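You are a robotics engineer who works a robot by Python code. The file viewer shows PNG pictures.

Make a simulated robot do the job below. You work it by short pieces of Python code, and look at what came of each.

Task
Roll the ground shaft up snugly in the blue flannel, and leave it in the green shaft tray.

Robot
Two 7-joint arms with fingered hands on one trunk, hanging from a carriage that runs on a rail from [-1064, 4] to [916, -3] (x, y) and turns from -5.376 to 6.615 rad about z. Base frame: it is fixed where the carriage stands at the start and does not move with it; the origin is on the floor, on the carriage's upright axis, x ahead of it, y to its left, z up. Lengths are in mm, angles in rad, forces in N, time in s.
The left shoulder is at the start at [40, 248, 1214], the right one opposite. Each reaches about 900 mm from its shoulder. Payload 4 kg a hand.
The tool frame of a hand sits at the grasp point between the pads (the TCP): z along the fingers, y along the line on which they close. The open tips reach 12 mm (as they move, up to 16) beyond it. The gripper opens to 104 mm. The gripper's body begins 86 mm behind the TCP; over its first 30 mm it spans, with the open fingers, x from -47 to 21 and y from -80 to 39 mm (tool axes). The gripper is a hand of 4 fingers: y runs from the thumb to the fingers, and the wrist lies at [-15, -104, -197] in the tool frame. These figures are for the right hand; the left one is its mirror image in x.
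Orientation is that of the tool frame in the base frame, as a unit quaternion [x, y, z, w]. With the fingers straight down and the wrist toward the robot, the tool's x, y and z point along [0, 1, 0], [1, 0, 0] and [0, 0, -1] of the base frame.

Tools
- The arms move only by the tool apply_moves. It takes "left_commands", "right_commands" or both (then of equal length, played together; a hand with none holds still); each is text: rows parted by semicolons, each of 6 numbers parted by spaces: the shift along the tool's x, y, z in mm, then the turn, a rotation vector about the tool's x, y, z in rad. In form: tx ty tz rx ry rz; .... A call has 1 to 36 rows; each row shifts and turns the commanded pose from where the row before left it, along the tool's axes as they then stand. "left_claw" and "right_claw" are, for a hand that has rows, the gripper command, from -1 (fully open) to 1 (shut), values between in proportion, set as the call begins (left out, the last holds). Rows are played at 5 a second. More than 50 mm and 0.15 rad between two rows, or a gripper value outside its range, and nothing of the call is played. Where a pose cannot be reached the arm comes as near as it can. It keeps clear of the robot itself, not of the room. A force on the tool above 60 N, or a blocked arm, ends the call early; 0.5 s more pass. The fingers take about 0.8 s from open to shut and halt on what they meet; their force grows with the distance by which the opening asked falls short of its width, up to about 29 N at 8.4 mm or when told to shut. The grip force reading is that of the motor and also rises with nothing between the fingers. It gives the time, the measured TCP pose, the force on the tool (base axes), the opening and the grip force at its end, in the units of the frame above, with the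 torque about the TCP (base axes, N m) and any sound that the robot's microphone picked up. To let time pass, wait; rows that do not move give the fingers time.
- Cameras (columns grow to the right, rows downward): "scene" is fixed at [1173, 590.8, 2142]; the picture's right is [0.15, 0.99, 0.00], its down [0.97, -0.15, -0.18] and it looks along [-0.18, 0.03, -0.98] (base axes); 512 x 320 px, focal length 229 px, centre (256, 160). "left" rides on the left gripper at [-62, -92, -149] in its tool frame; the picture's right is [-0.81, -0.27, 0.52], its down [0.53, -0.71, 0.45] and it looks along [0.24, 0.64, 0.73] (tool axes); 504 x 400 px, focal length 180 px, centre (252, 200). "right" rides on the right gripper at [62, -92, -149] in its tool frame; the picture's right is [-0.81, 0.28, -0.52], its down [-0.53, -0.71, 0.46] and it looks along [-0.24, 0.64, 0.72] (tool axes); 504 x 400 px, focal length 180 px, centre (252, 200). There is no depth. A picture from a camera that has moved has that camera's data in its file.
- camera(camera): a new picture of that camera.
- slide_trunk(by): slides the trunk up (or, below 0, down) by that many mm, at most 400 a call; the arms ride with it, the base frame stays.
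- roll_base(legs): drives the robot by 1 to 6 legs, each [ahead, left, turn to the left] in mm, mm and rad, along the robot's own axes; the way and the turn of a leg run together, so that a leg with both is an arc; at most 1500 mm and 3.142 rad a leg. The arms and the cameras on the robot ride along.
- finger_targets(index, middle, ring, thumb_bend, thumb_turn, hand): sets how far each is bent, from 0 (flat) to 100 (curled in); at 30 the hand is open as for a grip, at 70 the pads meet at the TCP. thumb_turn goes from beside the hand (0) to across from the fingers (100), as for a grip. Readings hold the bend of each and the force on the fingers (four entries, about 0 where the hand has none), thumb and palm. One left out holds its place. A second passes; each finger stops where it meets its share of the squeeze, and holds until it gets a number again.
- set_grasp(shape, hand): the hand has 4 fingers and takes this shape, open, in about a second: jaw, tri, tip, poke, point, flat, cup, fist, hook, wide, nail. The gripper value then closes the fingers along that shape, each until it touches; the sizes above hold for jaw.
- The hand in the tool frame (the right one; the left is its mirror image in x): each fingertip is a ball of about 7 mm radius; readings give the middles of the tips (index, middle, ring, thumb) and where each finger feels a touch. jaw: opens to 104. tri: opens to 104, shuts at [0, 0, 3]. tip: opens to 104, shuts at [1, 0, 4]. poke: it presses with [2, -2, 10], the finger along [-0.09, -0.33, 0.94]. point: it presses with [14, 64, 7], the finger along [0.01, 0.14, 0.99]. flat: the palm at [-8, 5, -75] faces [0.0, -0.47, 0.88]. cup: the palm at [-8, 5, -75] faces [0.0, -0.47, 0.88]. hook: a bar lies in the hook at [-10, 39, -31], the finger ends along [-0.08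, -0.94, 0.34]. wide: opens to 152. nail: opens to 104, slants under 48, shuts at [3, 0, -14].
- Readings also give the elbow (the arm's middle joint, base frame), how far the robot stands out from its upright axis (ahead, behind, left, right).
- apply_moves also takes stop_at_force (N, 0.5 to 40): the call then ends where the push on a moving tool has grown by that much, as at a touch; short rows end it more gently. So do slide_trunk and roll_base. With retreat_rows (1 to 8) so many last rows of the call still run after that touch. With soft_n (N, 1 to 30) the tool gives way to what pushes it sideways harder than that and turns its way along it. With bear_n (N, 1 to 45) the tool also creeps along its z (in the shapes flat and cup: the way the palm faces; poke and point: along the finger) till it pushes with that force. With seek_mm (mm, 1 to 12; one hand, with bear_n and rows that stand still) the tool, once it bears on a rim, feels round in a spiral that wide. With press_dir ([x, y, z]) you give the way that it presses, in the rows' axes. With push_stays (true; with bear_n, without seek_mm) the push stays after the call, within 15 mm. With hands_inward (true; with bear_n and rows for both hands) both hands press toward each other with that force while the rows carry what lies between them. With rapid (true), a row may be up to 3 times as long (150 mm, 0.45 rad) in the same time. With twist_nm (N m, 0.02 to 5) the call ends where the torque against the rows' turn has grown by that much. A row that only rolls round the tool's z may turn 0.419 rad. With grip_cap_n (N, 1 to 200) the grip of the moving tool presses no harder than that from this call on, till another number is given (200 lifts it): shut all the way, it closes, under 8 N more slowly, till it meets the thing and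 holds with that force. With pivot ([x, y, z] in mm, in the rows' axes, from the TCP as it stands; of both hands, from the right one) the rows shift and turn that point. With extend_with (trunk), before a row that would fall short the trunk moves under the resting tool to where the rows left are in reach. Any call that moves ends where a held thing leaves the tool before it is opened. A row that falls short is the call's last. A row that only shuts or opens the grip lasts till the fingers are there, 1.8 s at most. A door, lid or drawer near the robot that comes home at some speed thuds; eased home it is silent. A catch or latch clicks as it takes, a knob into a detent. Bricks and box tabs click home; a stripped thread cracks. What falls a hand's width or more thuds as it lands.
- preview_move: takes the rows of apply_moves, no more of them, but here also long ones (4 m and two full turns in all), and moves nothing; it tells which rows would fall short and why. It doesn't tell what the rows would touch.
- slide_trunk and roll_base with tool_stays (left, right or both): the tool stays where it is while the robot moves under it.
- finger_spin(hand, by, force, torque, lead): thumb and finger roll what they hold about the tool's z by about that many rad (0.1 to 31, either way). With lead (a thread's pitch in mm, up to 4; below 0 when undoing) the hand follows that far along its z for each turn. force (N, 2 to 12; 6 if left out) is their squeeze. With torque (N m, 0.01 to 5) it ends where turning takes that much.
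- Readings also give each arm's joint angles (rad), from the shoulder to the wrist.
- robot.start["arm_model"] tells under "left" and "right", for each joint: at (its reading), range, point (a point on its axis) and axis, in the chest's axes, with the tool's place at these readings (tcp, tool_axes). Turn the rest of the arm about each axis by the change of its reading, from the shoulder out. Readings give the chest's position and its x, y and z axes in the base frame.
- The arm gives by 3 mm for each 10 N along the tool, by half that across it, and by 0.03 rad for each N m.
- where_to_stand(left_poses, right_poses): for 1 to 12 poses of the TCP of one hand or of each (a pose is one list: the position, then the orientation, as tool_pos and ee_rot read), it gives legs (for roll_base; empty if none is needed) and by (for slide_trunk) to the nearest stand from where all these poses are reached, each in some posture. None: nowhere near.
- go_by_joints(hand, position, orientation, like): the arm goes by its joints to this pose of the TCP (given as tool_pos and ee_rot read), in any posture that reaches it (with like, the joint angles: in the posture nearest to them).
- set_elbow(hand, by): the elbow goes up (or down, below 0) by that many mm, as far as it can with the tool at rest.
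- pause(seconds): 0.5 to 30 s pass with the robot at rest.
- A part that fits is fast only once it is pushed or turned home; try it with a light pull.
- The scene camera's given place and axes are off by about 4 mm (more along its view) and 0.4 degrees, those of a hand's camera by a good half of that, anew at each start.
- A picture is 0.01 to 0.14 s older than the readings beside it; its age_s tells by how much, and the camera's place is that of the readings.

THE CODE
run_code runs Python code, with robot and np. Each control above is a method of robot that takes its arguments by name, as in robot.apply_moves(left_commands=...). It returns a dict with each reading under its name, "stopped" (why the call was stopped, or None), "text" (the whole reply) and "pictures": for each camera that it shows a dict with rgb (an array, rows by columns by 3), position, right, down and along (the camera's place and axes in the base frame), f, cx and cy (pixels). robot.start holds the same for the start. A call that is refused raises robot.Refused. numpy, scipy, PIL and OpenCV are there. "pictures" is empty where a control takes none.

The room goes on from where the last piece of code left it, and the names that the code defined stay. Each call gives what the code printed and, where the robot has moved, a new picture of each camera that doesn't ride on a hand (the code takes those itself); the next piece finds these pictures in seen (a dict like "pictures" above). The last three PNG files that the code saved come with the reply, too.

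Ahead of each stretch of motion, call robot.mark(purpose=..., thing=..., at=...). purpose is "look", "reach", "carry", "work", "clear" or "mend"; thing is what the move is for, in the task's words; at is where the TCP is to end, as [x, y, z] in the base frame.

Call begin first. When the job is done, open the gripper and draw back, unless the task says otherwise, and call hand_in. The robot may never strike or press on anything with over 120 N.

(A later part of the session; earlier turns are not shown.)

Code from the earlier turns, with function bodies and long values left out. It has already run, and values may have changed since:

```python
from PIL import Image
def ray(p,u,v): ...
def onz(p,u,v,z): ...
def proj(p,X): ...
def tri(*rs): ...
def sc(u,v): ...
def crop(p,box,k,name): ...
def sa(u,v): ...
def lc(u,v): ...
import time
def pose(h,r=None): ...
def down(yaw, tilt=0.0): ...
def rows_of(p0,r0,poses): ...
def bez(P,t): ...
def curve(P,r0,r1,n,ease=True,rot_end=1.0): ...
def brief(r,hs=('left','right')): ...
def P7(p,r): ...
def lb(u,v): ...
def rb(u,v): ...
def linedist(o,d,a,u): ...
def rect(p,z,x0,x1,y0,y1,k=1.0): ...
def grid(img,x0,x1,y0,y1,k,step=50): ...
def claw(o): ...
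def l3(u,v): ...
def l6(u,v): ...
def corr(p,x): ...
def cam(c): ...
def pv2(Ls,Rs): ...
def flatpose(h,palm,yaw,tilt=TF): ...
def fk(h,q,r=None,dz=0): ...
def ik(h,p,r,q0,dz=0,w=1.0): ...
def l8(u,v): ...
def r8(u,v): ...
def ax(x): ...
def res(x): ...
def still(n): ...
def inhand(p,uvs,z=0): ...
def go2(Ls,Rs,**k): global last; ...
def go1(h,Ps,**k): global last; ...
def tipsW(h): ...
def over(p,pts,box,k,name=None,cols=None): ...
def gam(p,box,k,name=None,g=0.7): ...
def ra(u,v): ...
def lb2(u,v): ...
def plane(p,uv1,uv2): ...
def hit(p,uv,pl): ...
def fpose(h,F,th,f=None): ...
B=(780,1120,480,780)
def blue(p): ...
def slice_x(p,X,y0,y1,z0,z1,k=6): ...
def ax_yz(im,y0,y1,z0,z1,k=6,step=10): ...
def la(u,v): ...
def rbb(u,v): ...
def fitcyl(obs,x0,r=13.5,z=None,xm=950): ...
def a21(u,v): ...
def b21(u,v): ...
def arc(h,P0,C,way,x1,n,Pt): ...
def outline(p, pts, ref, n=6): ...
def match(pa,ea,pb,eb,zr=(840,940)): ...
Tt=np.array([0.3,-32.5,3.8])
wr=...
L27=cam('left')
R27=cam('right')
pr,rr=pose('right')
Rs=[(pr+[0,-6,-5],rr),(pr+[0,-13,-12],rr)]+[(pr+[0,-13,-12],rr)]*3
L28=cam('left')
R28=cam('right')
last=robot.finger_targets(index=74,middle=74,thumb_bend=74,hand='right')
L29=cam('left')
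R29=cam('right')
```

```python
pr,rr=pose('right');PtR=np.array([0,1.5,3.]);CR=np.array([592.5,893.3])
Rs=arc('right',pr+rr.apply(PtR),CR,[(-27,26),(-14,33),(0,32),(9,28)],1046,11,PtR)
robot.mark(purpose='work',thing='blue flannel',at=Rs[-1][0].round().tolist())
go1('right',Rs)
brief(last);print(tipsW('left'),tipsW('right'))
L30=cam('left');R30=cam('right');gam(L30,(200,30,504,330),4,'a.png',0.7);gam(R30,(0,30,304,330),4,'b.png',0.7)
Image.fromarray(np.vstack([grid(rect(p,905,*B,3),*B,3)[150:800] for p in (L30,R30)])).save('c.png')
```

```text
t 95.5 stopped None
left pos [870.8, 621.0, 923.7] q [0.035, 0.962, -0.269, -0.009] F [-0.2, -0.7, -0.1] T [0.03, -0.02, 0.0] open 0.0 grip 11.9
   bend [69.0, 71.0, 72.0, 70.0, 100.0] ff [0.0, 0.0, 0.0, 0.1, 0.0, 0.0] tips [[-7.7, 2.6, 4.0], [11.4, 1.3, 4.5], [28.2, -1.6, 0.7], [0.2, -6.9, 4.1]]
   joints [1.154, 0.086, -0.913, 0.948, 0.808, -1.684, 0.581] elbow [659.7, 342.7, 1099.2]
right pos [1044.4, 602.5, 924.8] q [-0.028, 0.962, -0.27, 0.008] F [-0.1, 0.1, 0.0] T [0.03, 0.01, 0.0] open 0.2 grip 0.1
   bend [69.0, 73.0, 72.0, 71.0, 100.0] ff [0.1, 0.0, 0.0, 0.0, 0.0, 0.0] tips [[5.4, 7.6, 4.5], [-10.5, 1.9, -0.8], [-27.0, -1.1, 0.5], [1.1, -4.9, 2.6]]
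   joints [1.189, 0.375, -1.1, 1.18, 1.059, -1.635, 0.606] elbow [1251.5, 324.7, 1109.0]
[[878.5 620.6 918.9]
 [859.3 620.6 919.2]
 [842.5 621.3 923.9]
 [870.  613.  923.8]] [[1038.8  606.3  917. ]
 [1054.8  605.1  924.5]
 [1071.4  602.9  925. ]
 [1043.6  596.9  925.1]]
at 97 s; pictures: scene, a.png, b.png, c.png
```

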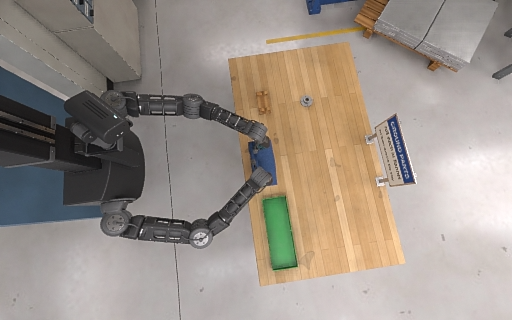

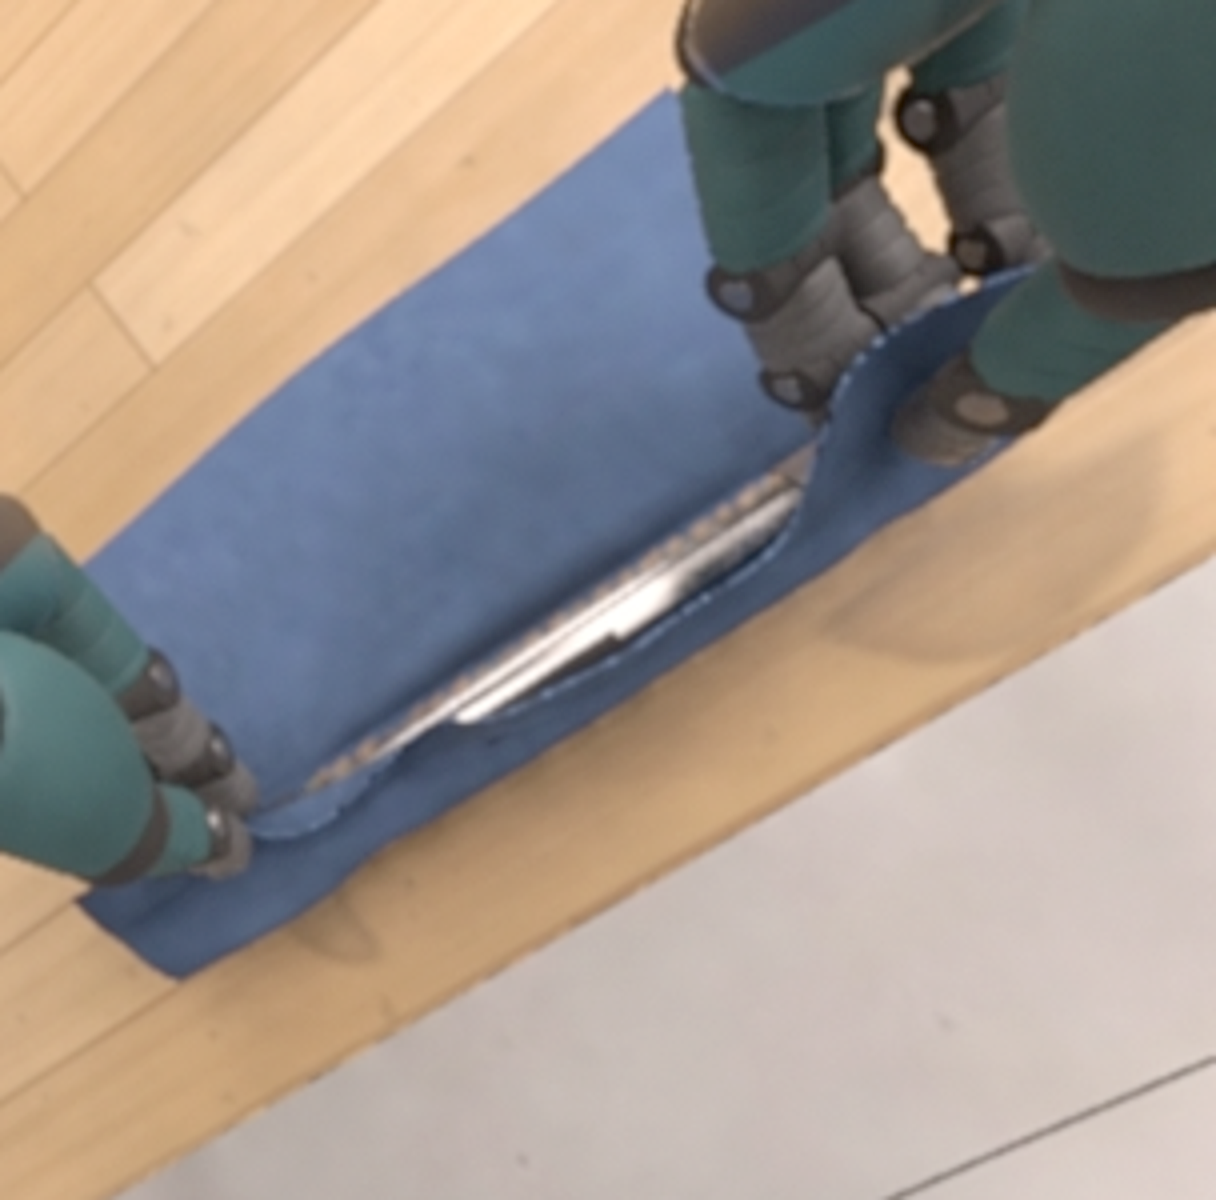

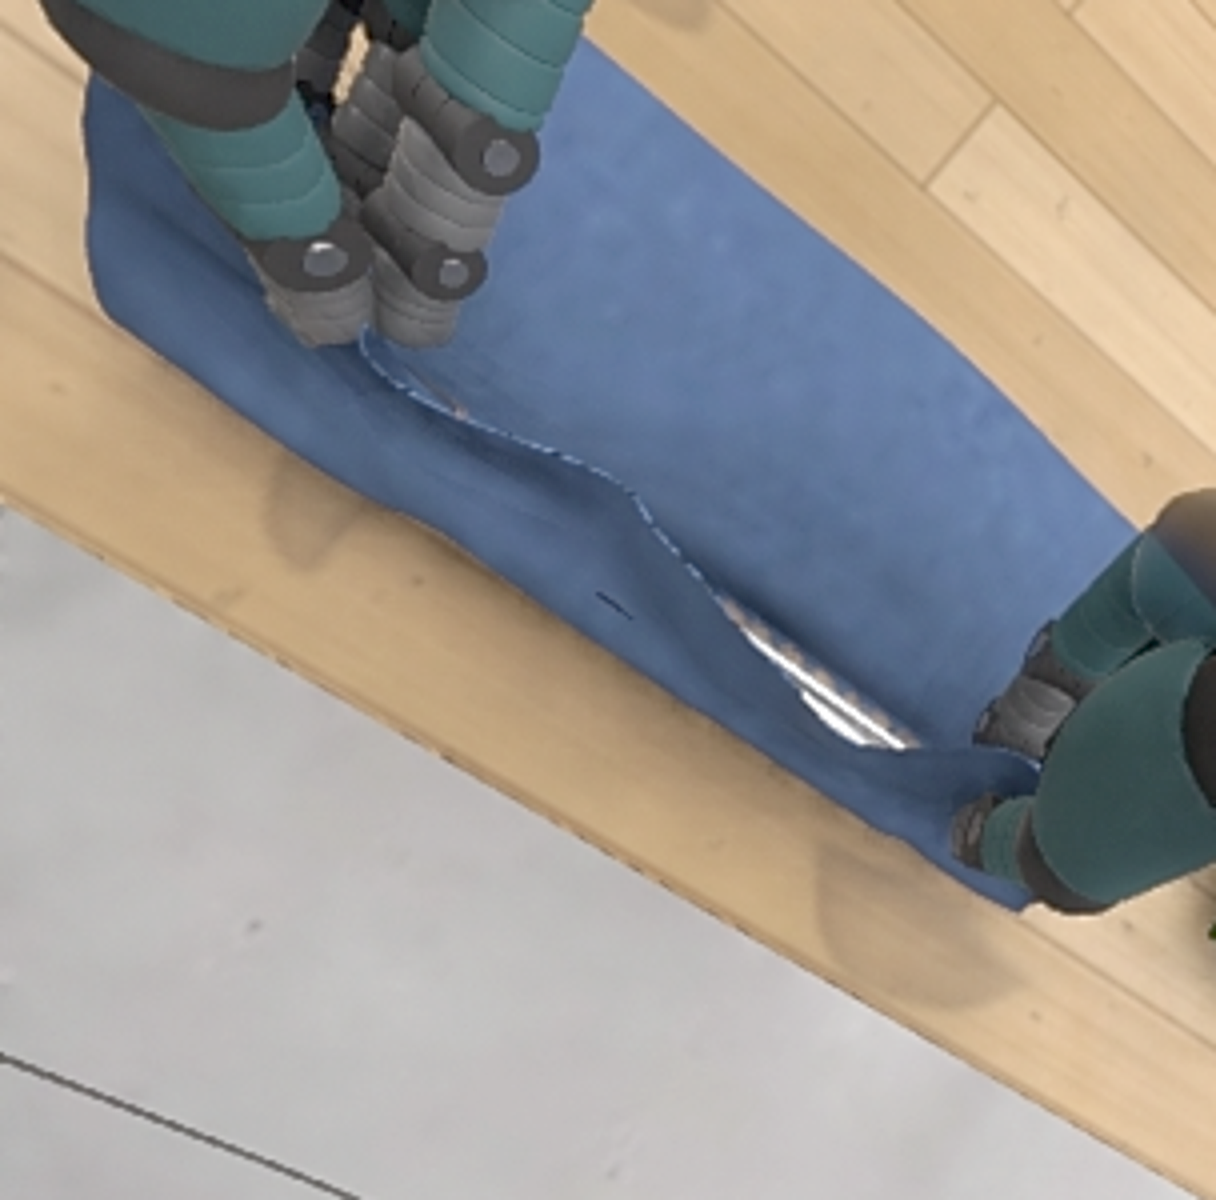

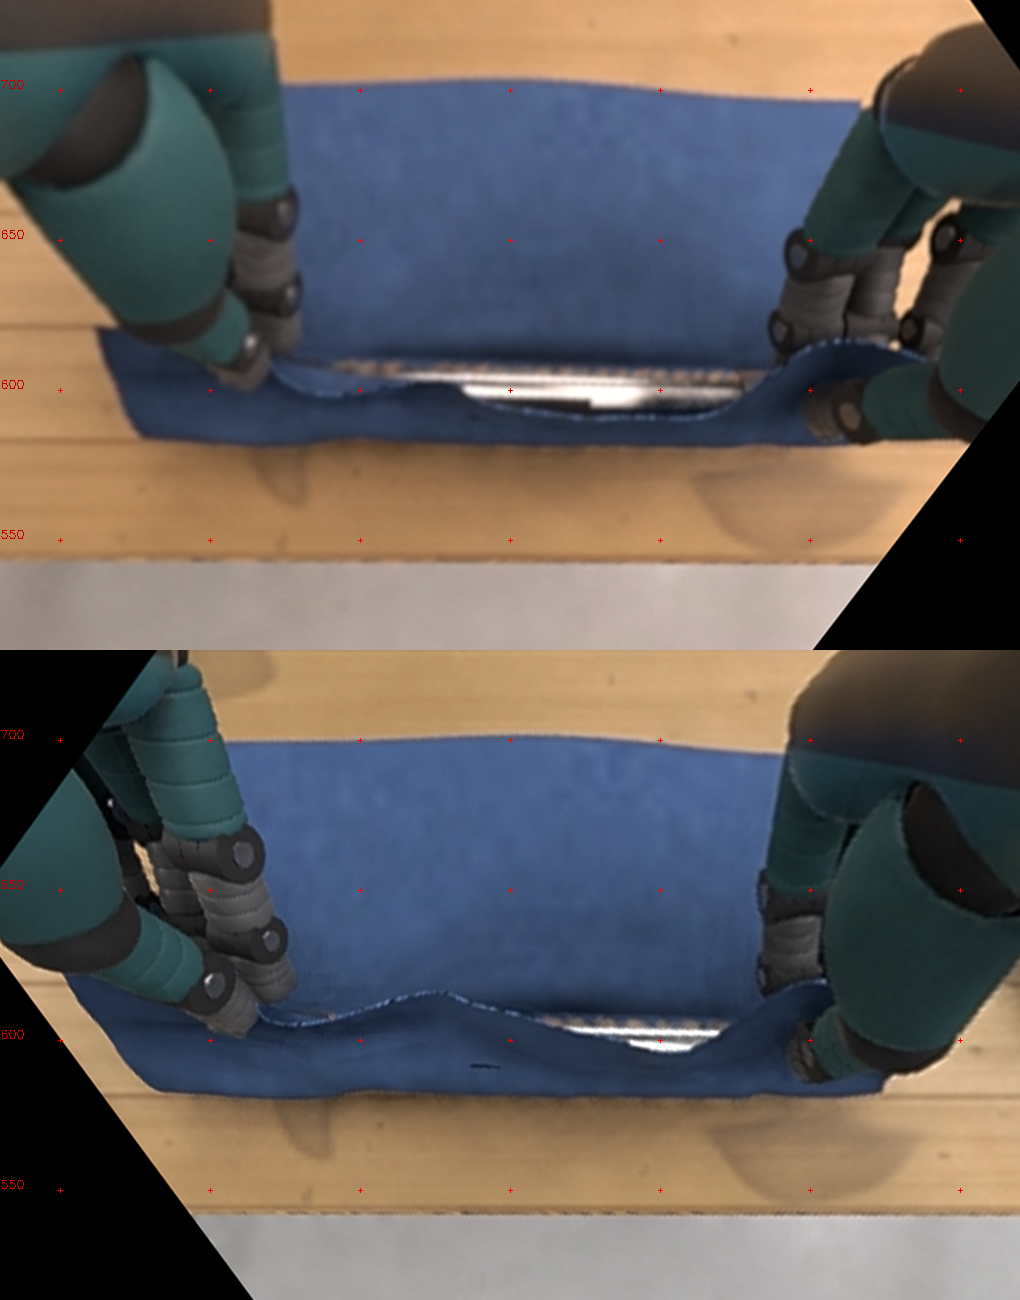

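```python
L30b=cam('left');R30b=cam('right')
gam(L30b,(250,110,470,260),6,'a.png',0.6);gam(R30b,(70,100,290,250),6,'b.png',0.6)
print(tri(ray(L30,*la(435,722)),ray(R30,*rbb(628,483))),tri(ray(L30,*la(770,548)),ray(R30,*rbb(865,745))),tri(ray(L30,*la(880,342)),ray(R30,*rbb(1000,750))))
print(L30['position'],R30['position'])
crop(seen['scene'],(235,130,290,195),14,'c.png')
```

```text
(array([932.1, 609.4, 932.3]), [5.7, 5.7]) (array([1007.7,  595.6,  922.9]), [1.8, 1.8]) (array([1029.4,  613.6,  950.7]), [1.3, 1.3])
[ 931.7  610.6 1104. ] [ 985.9  596.3 1099. ]
at 97 s; pictures: a.png, b.png, c.png
```

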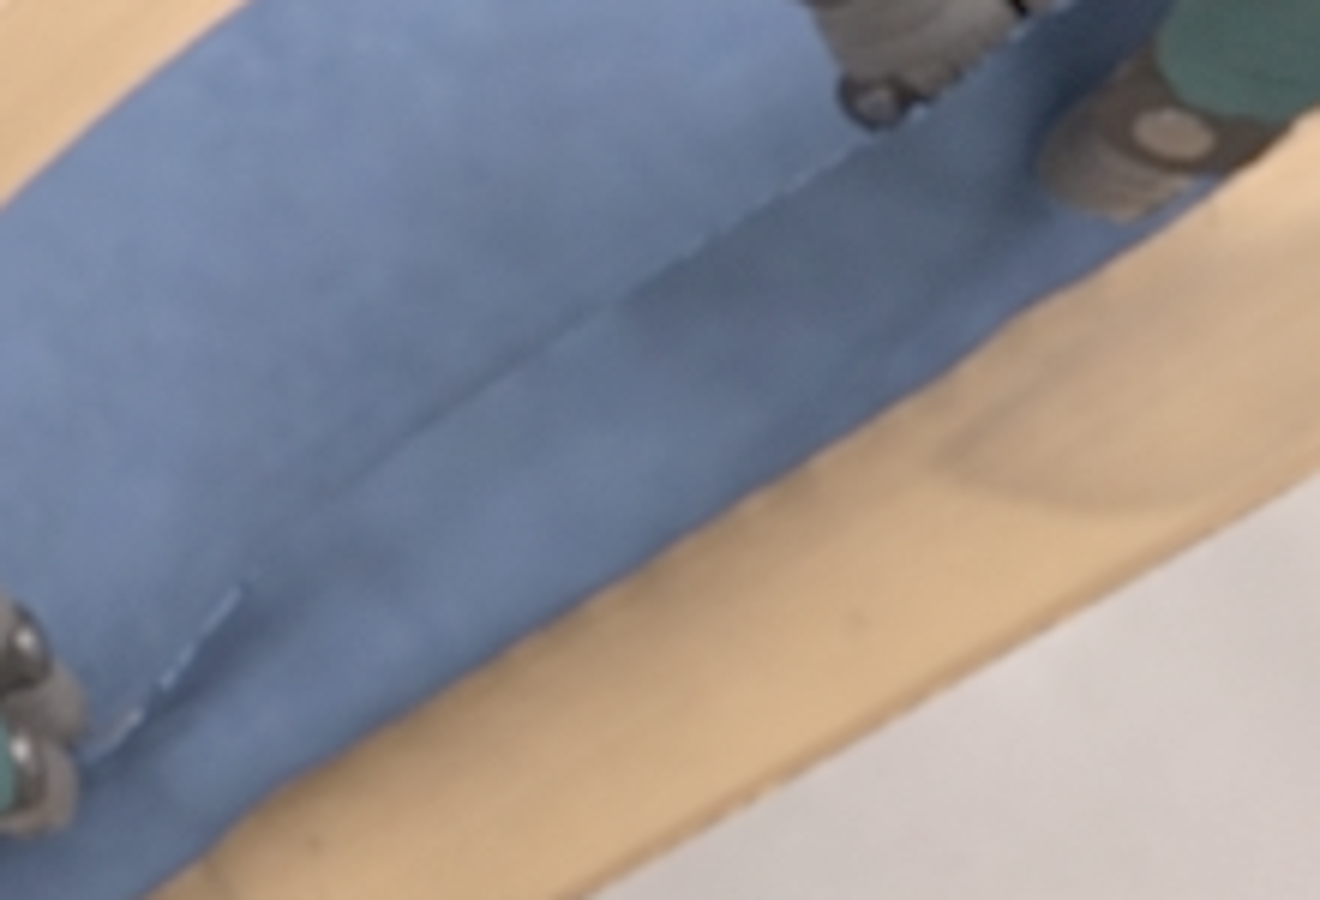

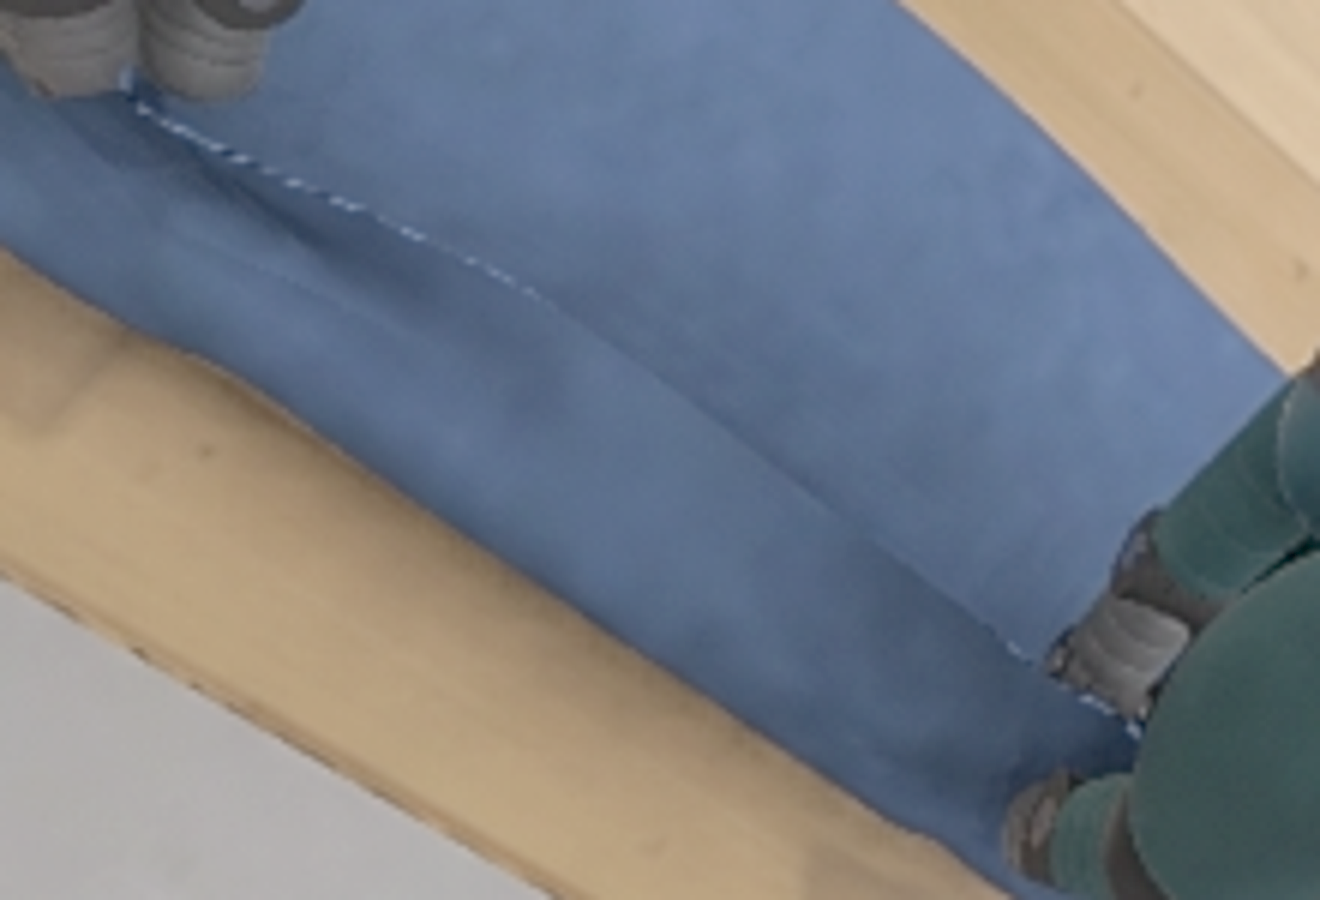

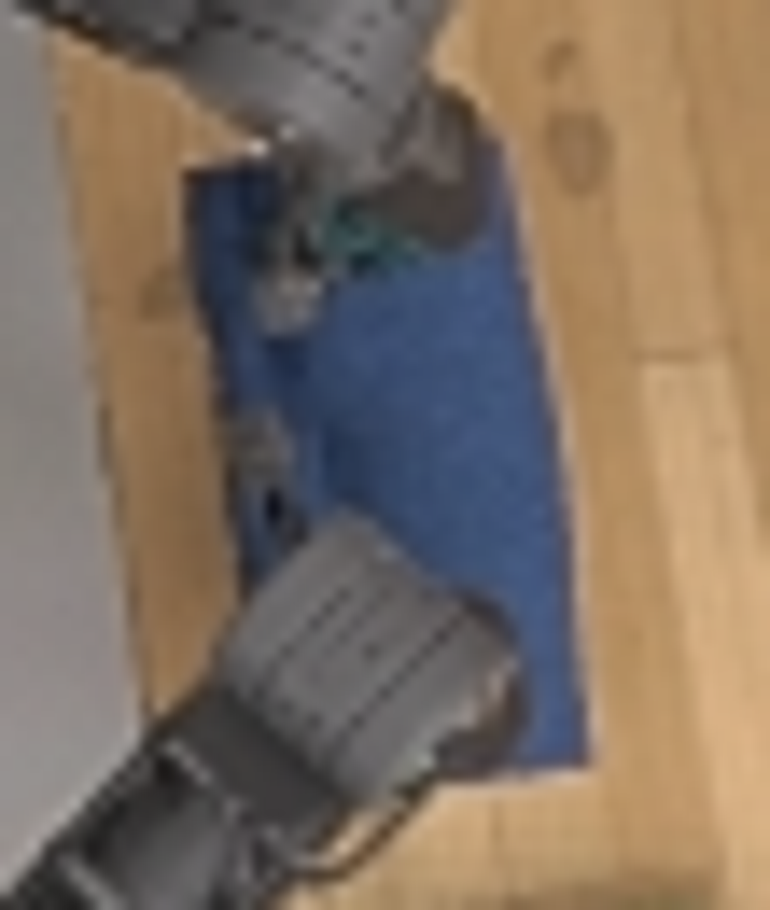

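```python
pl,rl=pose('left');pr,rr=pose('right')
tl=tipsW('left')[3];tr=tipsW('right')[3];print(tl,tr)
Ls=[];Rs=[]
for yt,th,dl,dr in [(-17,-0.48,(0,-1),(2,-1)),(-28,-0.38,(0,-3),(6,-3)),(-29,-0.3,(0,-5),(10,-6)),(-29,-0.27,(0,-6),(12,-7))]:
    Ls.append(fpose('left',tl+[0,*dl],th,[0,yt,3.5]));Rs.append(fpose('right',tr+[0,*dr],th,[0,yt,3.5]))
for p,r in Ls+Rs: print(p,p+r.apply([0,28,4]))
robot.mark(purpose='work',thing='blue flannel',at=Ls[-1][0].round().tolist())
go2(Ls,Rs,left_claw=claw(42),right_claw=claw(42))
brief(last);print(tipsW('left'),tipsW('right'),last.get('left_touch'),last.get('right_touch'))
time.sleep(1.0)
L31=cam('left');R31=cam('right');gam(L31,(200,30,504,330),4,'a.png',0.65);gam(R31,(0,30,304,330),4,'b.png',0.65)
```

```text
[870.  613.  923.8] [1043.6  596.9  925.1]
[871.2 629.7 918. ] [872.8 652.6 901.5]
[871.9 640.2 913.6] [873.6 664.7 899.5]
[872.  641.7 913.5] [873.8 667.2 901.5]
[872.  641.8 913.4] [873.9 667.7 902.1]
[1042.6  615.6  919.4] [1041.2  638.5  902.9]
[1042.   630.2  915. ] [1040.5  654.6  900.9]
[1041.9  635.6  913.9] [1040.4  661.1  901.8]
[1041.9  637.7  913.8] [1040.3  663.6  902.4]
t 98.5 stopped None
left pos [872.4, 642.1, 913.8] q [0.035, 0.99, -0.135, -0.005] F [-0.7, 0.6, -0.3] T [0.0, 0.04, 0.03] open 41.7 grip 0.0
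   bend [54.0, 54.0, 54.0, 54.0, 100.0] ff [0.0, 0.0, 0.0, 0.0, 0.0, 0.0] tips [[-5.5, 27.3, 4.3], [10.8, 27.5, 4.5], [26.6, 28.1, 0.7], [0.4, -28.7, 3.0]]
   joints [1.068, 0.197, -0.967, 1.194, 0.675, -1.504, 0.695] elbow [625.5, 333.8, 1071.7]
right pos [1042.9, 636.9, 914.1] q [-0.031, 0.991, -0.132, 0.002] F [-0.5, -0.1, 0.3] T [-0.03, 0.01, 0.02] open 42.9 grip 0.0
   bend [54.0, 53.0, 54.0, 53.0, 100.0] ff [0.0, 0.0, 0.1, 0.0, 0.1, 0.0] tips [[5.7, 28.4, 3.4], [-10.4, 28.5, 3.3], [-27.8, 29.2, -0.1], [-0.3, -30.6, 3.0]]
   joints [1.131, 0.447, -1.11, 1.321, 0.887, -1.408, 0.677] elbow [1276.1, 312.9, 1097.9]
[[879.7 666.8 902.3]
 [863.4 668.1 902.1]
 [847.8 670.8 905.6]
 [870.  613.7 918.6]] [[1035.5  663.   903.4]
 [1051.6  664.1  903.4]
 [1068.9  666.8  906.4]
 [1045.1  606.7  919.2]] None None
at 99 s; pictures: scene, a.png, b.png
```

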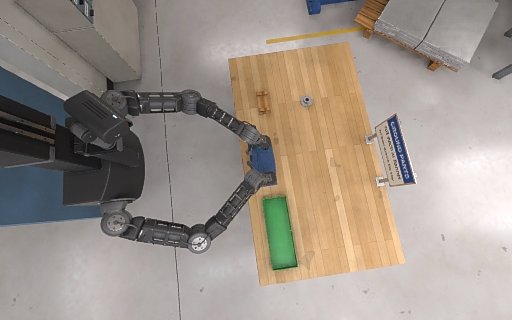

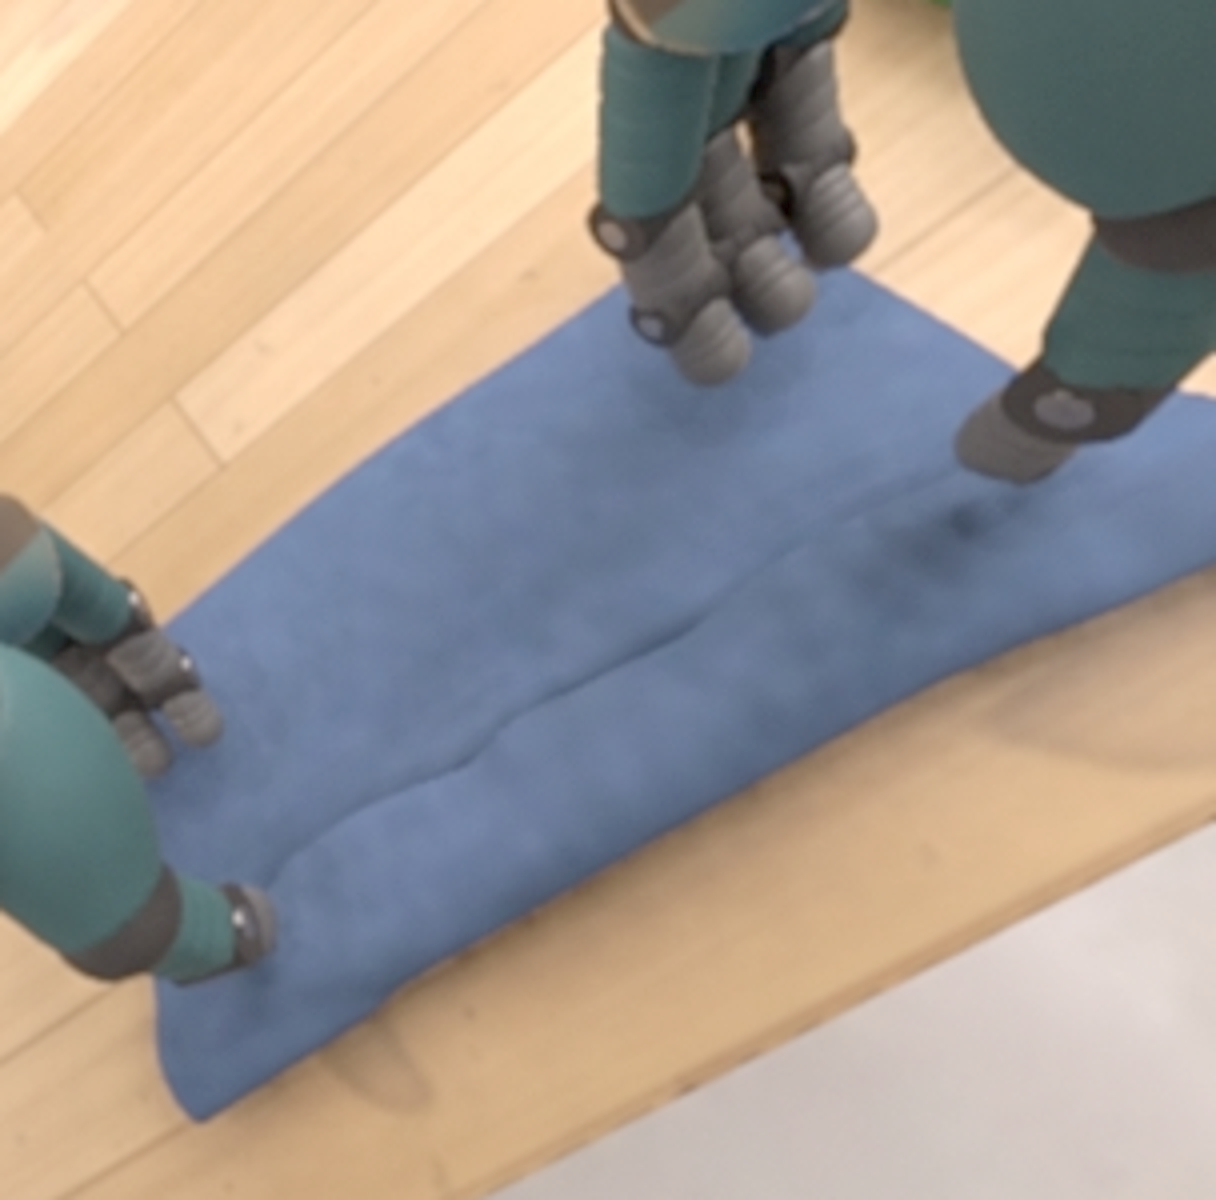

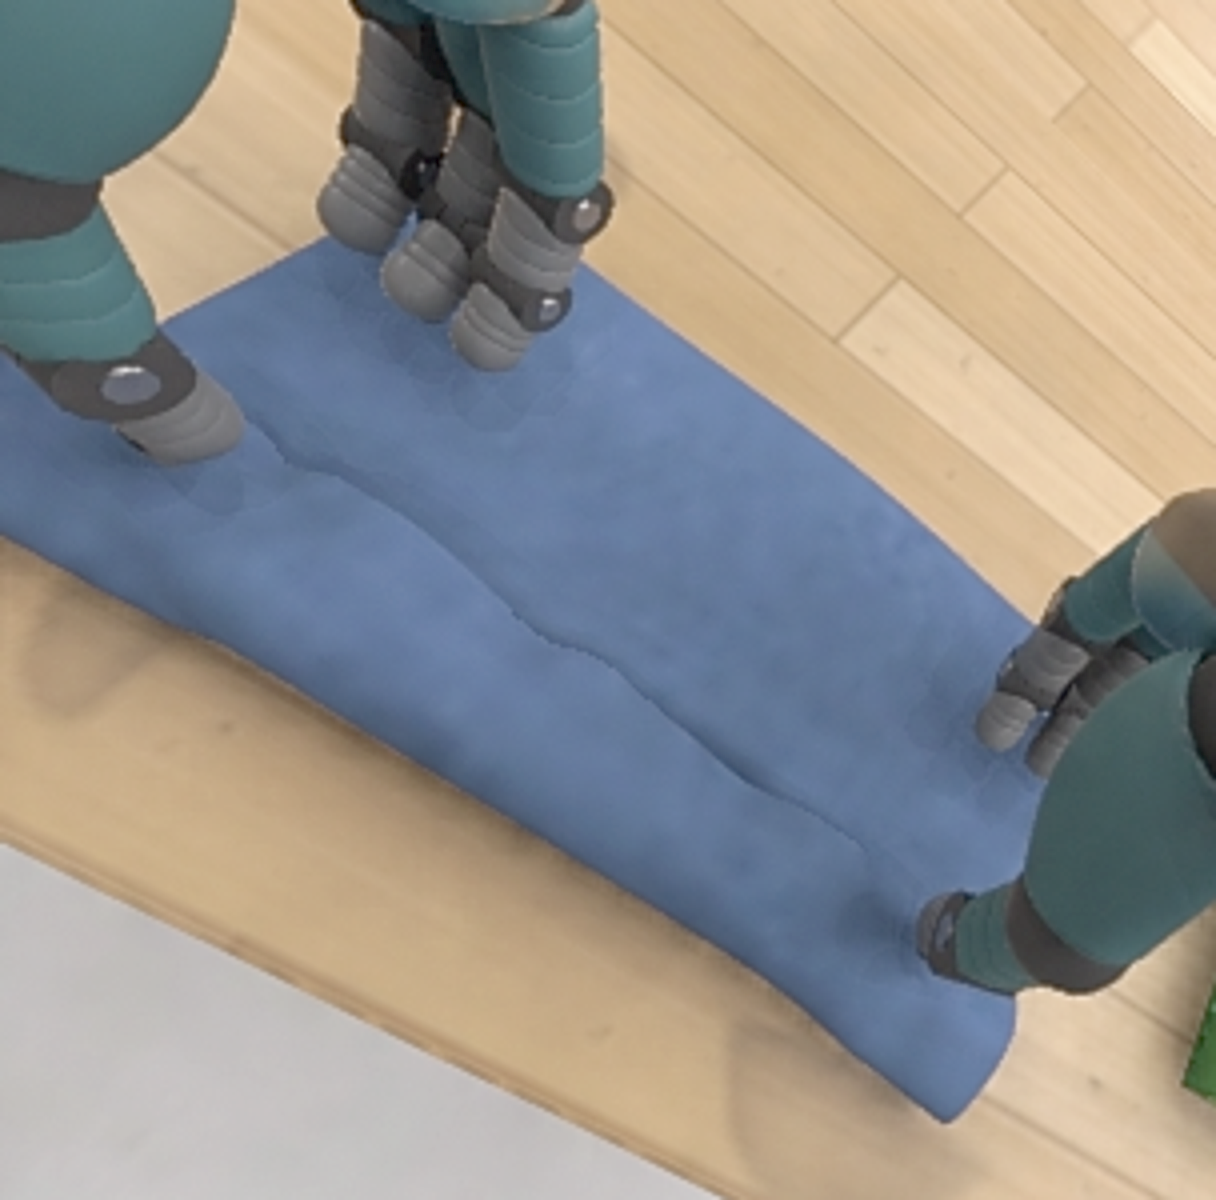

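```python
def avgcam(c,n=4):
    ps=[cam(c) for _ in range(n)];q=dict(ps[-1]);q['rgb']=np.mean([p['rgb'].astype(float) for p in ps],0).astype(np.uint8);return q
L31=avgcam('left');R31=avgcam('right')
def enh(im,lo=45,hi=150):
    g=im[...,2].astype(float)*0.6+im[...,1]*0.4;o=np.clip((g-lo)/(hi-lo),0,1)*255
    m=(im[...,2].astype(int)-im[...,0]>15)[...,None]
    return np.where(m,np.stack([o*0.75,o*0.85,o],-1),im).astype(np.uint8)
B2=(800,1110,560,730)
Image.fromarray(np.vstack([grid(enh(rect(p,890,*B2,4)),*B2,4,10*2) for p in (L31,R31)])).save('a.png')
for a,b in [((470,762),(548,640)),((495,730),(580,650)),((695,622),(745,778)),((270,875),(290,463)),((820,535),(860,840))]:
    print(tri(ray(L31,*la(*a)),ray(R31,*rbb(*b))))
```

```text
(array([931.1, 616.7, 886.8]), [0.2, 0.2])
(array([940.4, 617.4, 897.3]), [0.7, 0.7])
(array([987.5, 611.6, 904.7]), [0.3, 0.3])
(array([870.6, 618.9, 892.6]), [1.5, 1.5])
(array([1018.8,  613.7,  900.8]), [0.5, 0.5])
at 99 s; pictures: a.png
```

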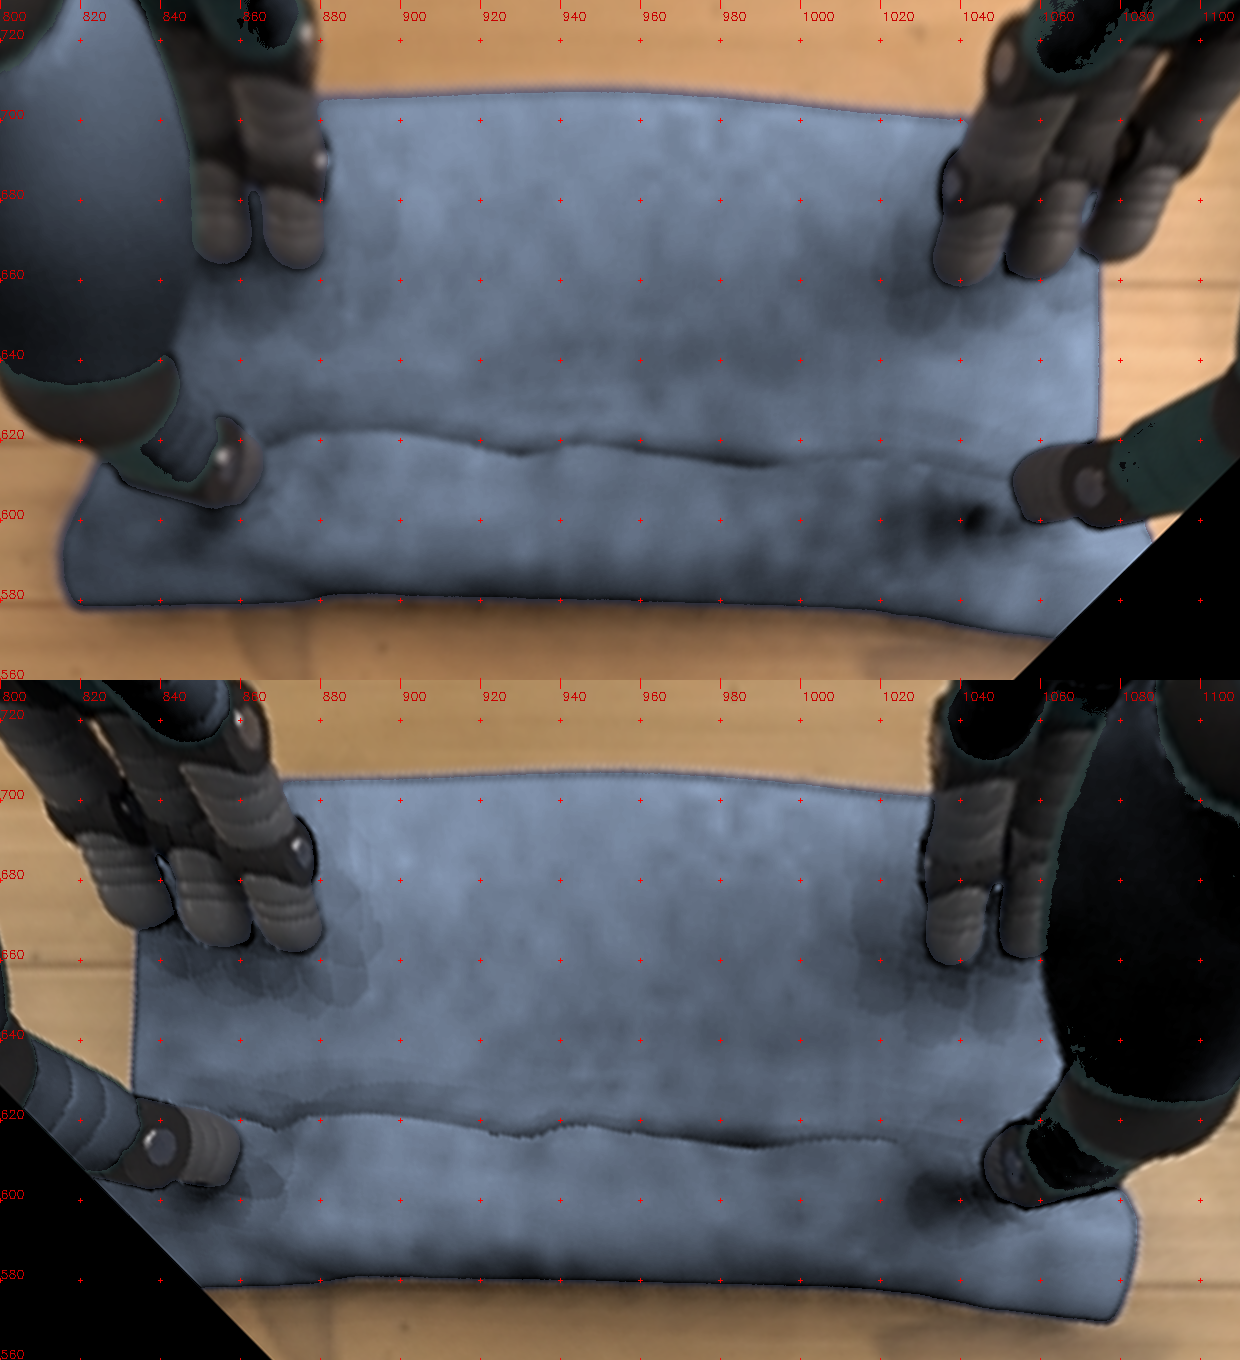

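```python
TT=np.array([0,-29.5,3.0]);th=-0.25
def thumbs(dy,z,xs=(874,1038),ys=(594.6,592.4),dz=(0,1.0)):
    return fpose('left',[xs[0],ys[0]+dy,z+dz[0]],th,[0.4,-28.7,3]),fpose('right',[xs[1],ys[1]+dy,z+dz[1]],th,[-0.3,-30.6,3])
seq=[thumbs(9,922),thumbs(-4,923),thumbs(-11,920),thumbs(-11.5,914.5)]
robot.mark(purpose='work',thing='ground shaft in blue flannel',at=thumbs(40,913)[0][0].round().tolist())
go2([a for a,b in seq],[b for a,b in seq])
print(tipsW('left')[3],tipsW('right')[3],last['left_wrist_force'],last['right_wrist_force'])
last=robot.apply_moves(left_commands=still(3),right_commands=still(3),bear_n=3,press_dir=[0,0.25,0.97])
brief(last);print(tipsW('left')[3],tipsW('right')[3],last.get('left_touch'),last.get('right_touch'),last['left_mean force'],last['right_mean force'])
L32=avgcam('left');R32=avgcam('right')
Image.fromarray(np.vstack([grid(enh(rect(p,890,*B2,4)),*B2,4,20) for p in (L32,R32)])).save('a.png')
```

```text
[873.2 583.4 915.7] [1037.5  583.   914.3] [-0.2, 0.1, 0.5] [0.5, 0.4, -0.3]
t 100.9 stopped None
left pos [874.5, 611.3, 906.9] q [0.036, 0.991, -0.128, -0.003] F [-0.6, 0.5, -0.3] T [0.0, 0.0, 0.01] open 41.7 grip 0.0
   bend [54.0, 54.0, 54.0, 54.0, 100.0] ff [0.0, 0.1, 0.1, 0.0, 0.0, 0.0] tips [[-5.5, 27.3, 4.3], [10.8, 27.5, 4.5], [26.6, 28.1, 0.7], [0.4, -28.7, 3.0]]
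   joints [1.0, 0.251, -0.974, 1.361, 0.648, -1.541, 0.77] elbow [607.5, 322.4, 1054.2]
right pos [1035.4, 612.7, 906.6] q [-0.031, 0.992, -0.126, 0.004] F [-0.5, -0.7, 0.2] T [-0.02, -0.01, 0.03] open 42.9 grip 0.1
   bend [54.0, 53.0, 54.0, 53.0, 100.0] ff [0.0, 0.0, 0.0, 0.0, 0.2, 0.0] tips [[5.7, 28.4, 3.4], [-10.4, 28.5, 3.3], [-27.8, 29.2, -0.1], [-0.3, -30.6, 3.0]]
   joints [1.105, 0.497, -1.143, 1.452, 0.871, -1.414, 0.764] elbow [1290.1, 301.1, 1090.6]
[872.  582.9 911.3] [1037.6  582.4  911.3] None None [0.0, -0.11, -0.01] [0.04, -0.03, -0.02]
at 104 s; pictures: scene, a.png
```

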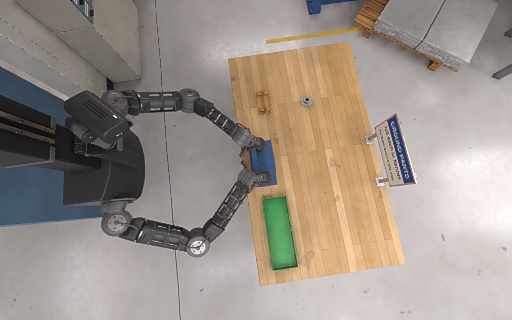

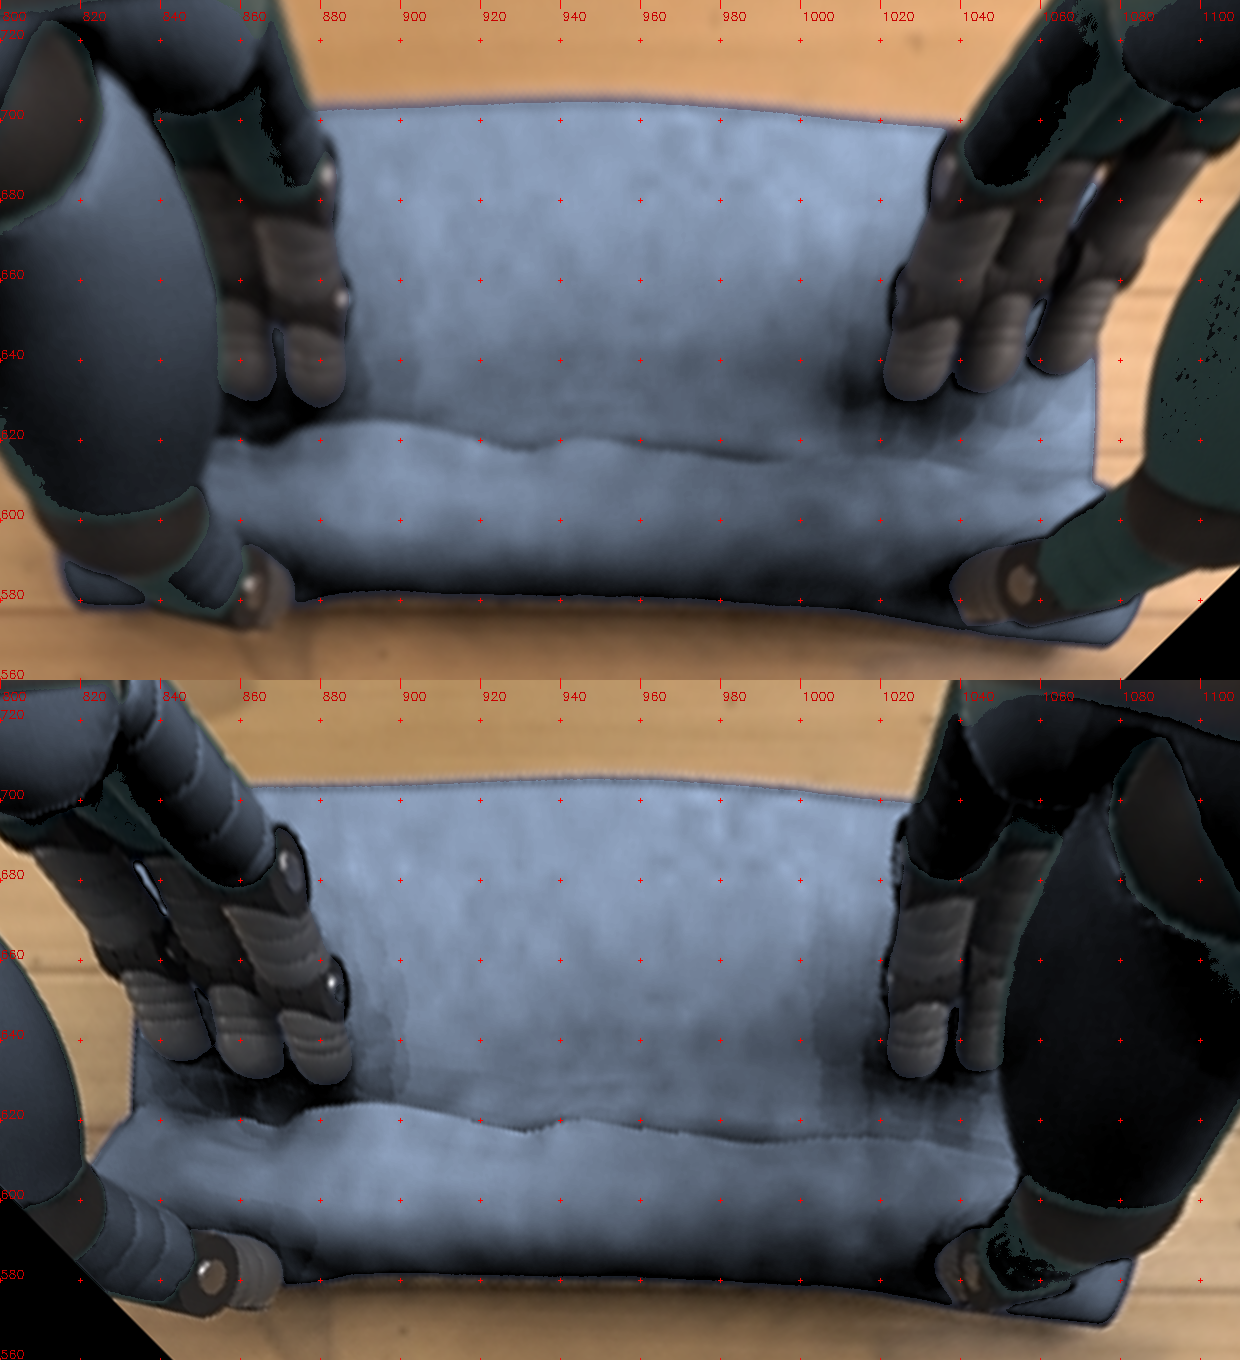

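```python
pl,rl=pose('left');pr,rr=pose('right')
Ls=[(pl+[0,1.5,0],rl),(pl+[0,3,0],rl)]+[(pl+[0,3,0],rl)]*3;Rs=[(pr+[0,1,0],rr),(pr+[0,2,0],rr)]+[(pr+[0,2,0],rr)]*3
go2(Ls,Rs,bear_n=3,press_dir=[0,0.25,0.97])
brief(last);print(tipsW('left')[3],tipsW('right')[3],last.get('left_touch'),last.get('right_touch'),last['left_mean force'],last['right_mean force'])
L33=avgcam('left');R33=avgcam('right')
Image.fromarray(np.vstack([grid(enh(rect(p,890,*B2,4)),*B2,4,20) for p in (L33,R33)])).save('a.png')
```

```text
t 105.1 stopped None
left pos [875.8, 614.4, 901.3] q [0.036, 0.991, -0.128, -0.003] F [-0.6, -0.5, 0.3] T [0.01, 0.01, 0.01] open 41.8 grip 0.0
   bend [54.0, 54.0, 54.0, 54.0, 100.0] ff [0.0, 0.0, 0.0, 0.0, 0.0, 0.0] tips [[-5.5, 27.3, 4.3], [10.8, 27.5, 4.5], [26.6, 28.1, 0.7], [0.4, -28.7, 3.0]]
   joints [0.998, 0.246, -0.976, 1.344, 0.642, -1.525, 0.764] elbow [609.6, 321.1, 1053.7]
right pos [1034.9, 614.6, 902.6] q [-0.031, 0.992, -0.126, 0.004] F [0.5, 0.2, -0.4] T [-0.02, 0.01, -0.01] open 41.3 grip 0.1
   bend [54.0, 53.0, 54.0, 54.0, 100.0] ff [0.1, 0.0, 0.0, 0.0, 0.1, 0.0] tips [[5.7, 28.4, 3.4], [-10.4, 28.5, 3.3], [-27.8, 29.2, -0.1], [1.0, -28.0, 3.2]]
   joints [1.103, 0.494, -1.145, 1.44, 0.869, -1.407, 0.759] elbow [1288.2, 301.7, 1092.5]
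[873.3 586.  905.7] [1035.6  586.7  906.5] None None [0.29, 0.01, 0.32] [0.14, -0.33, 1.18]
at 105 s; pictures: scene, a.png
```

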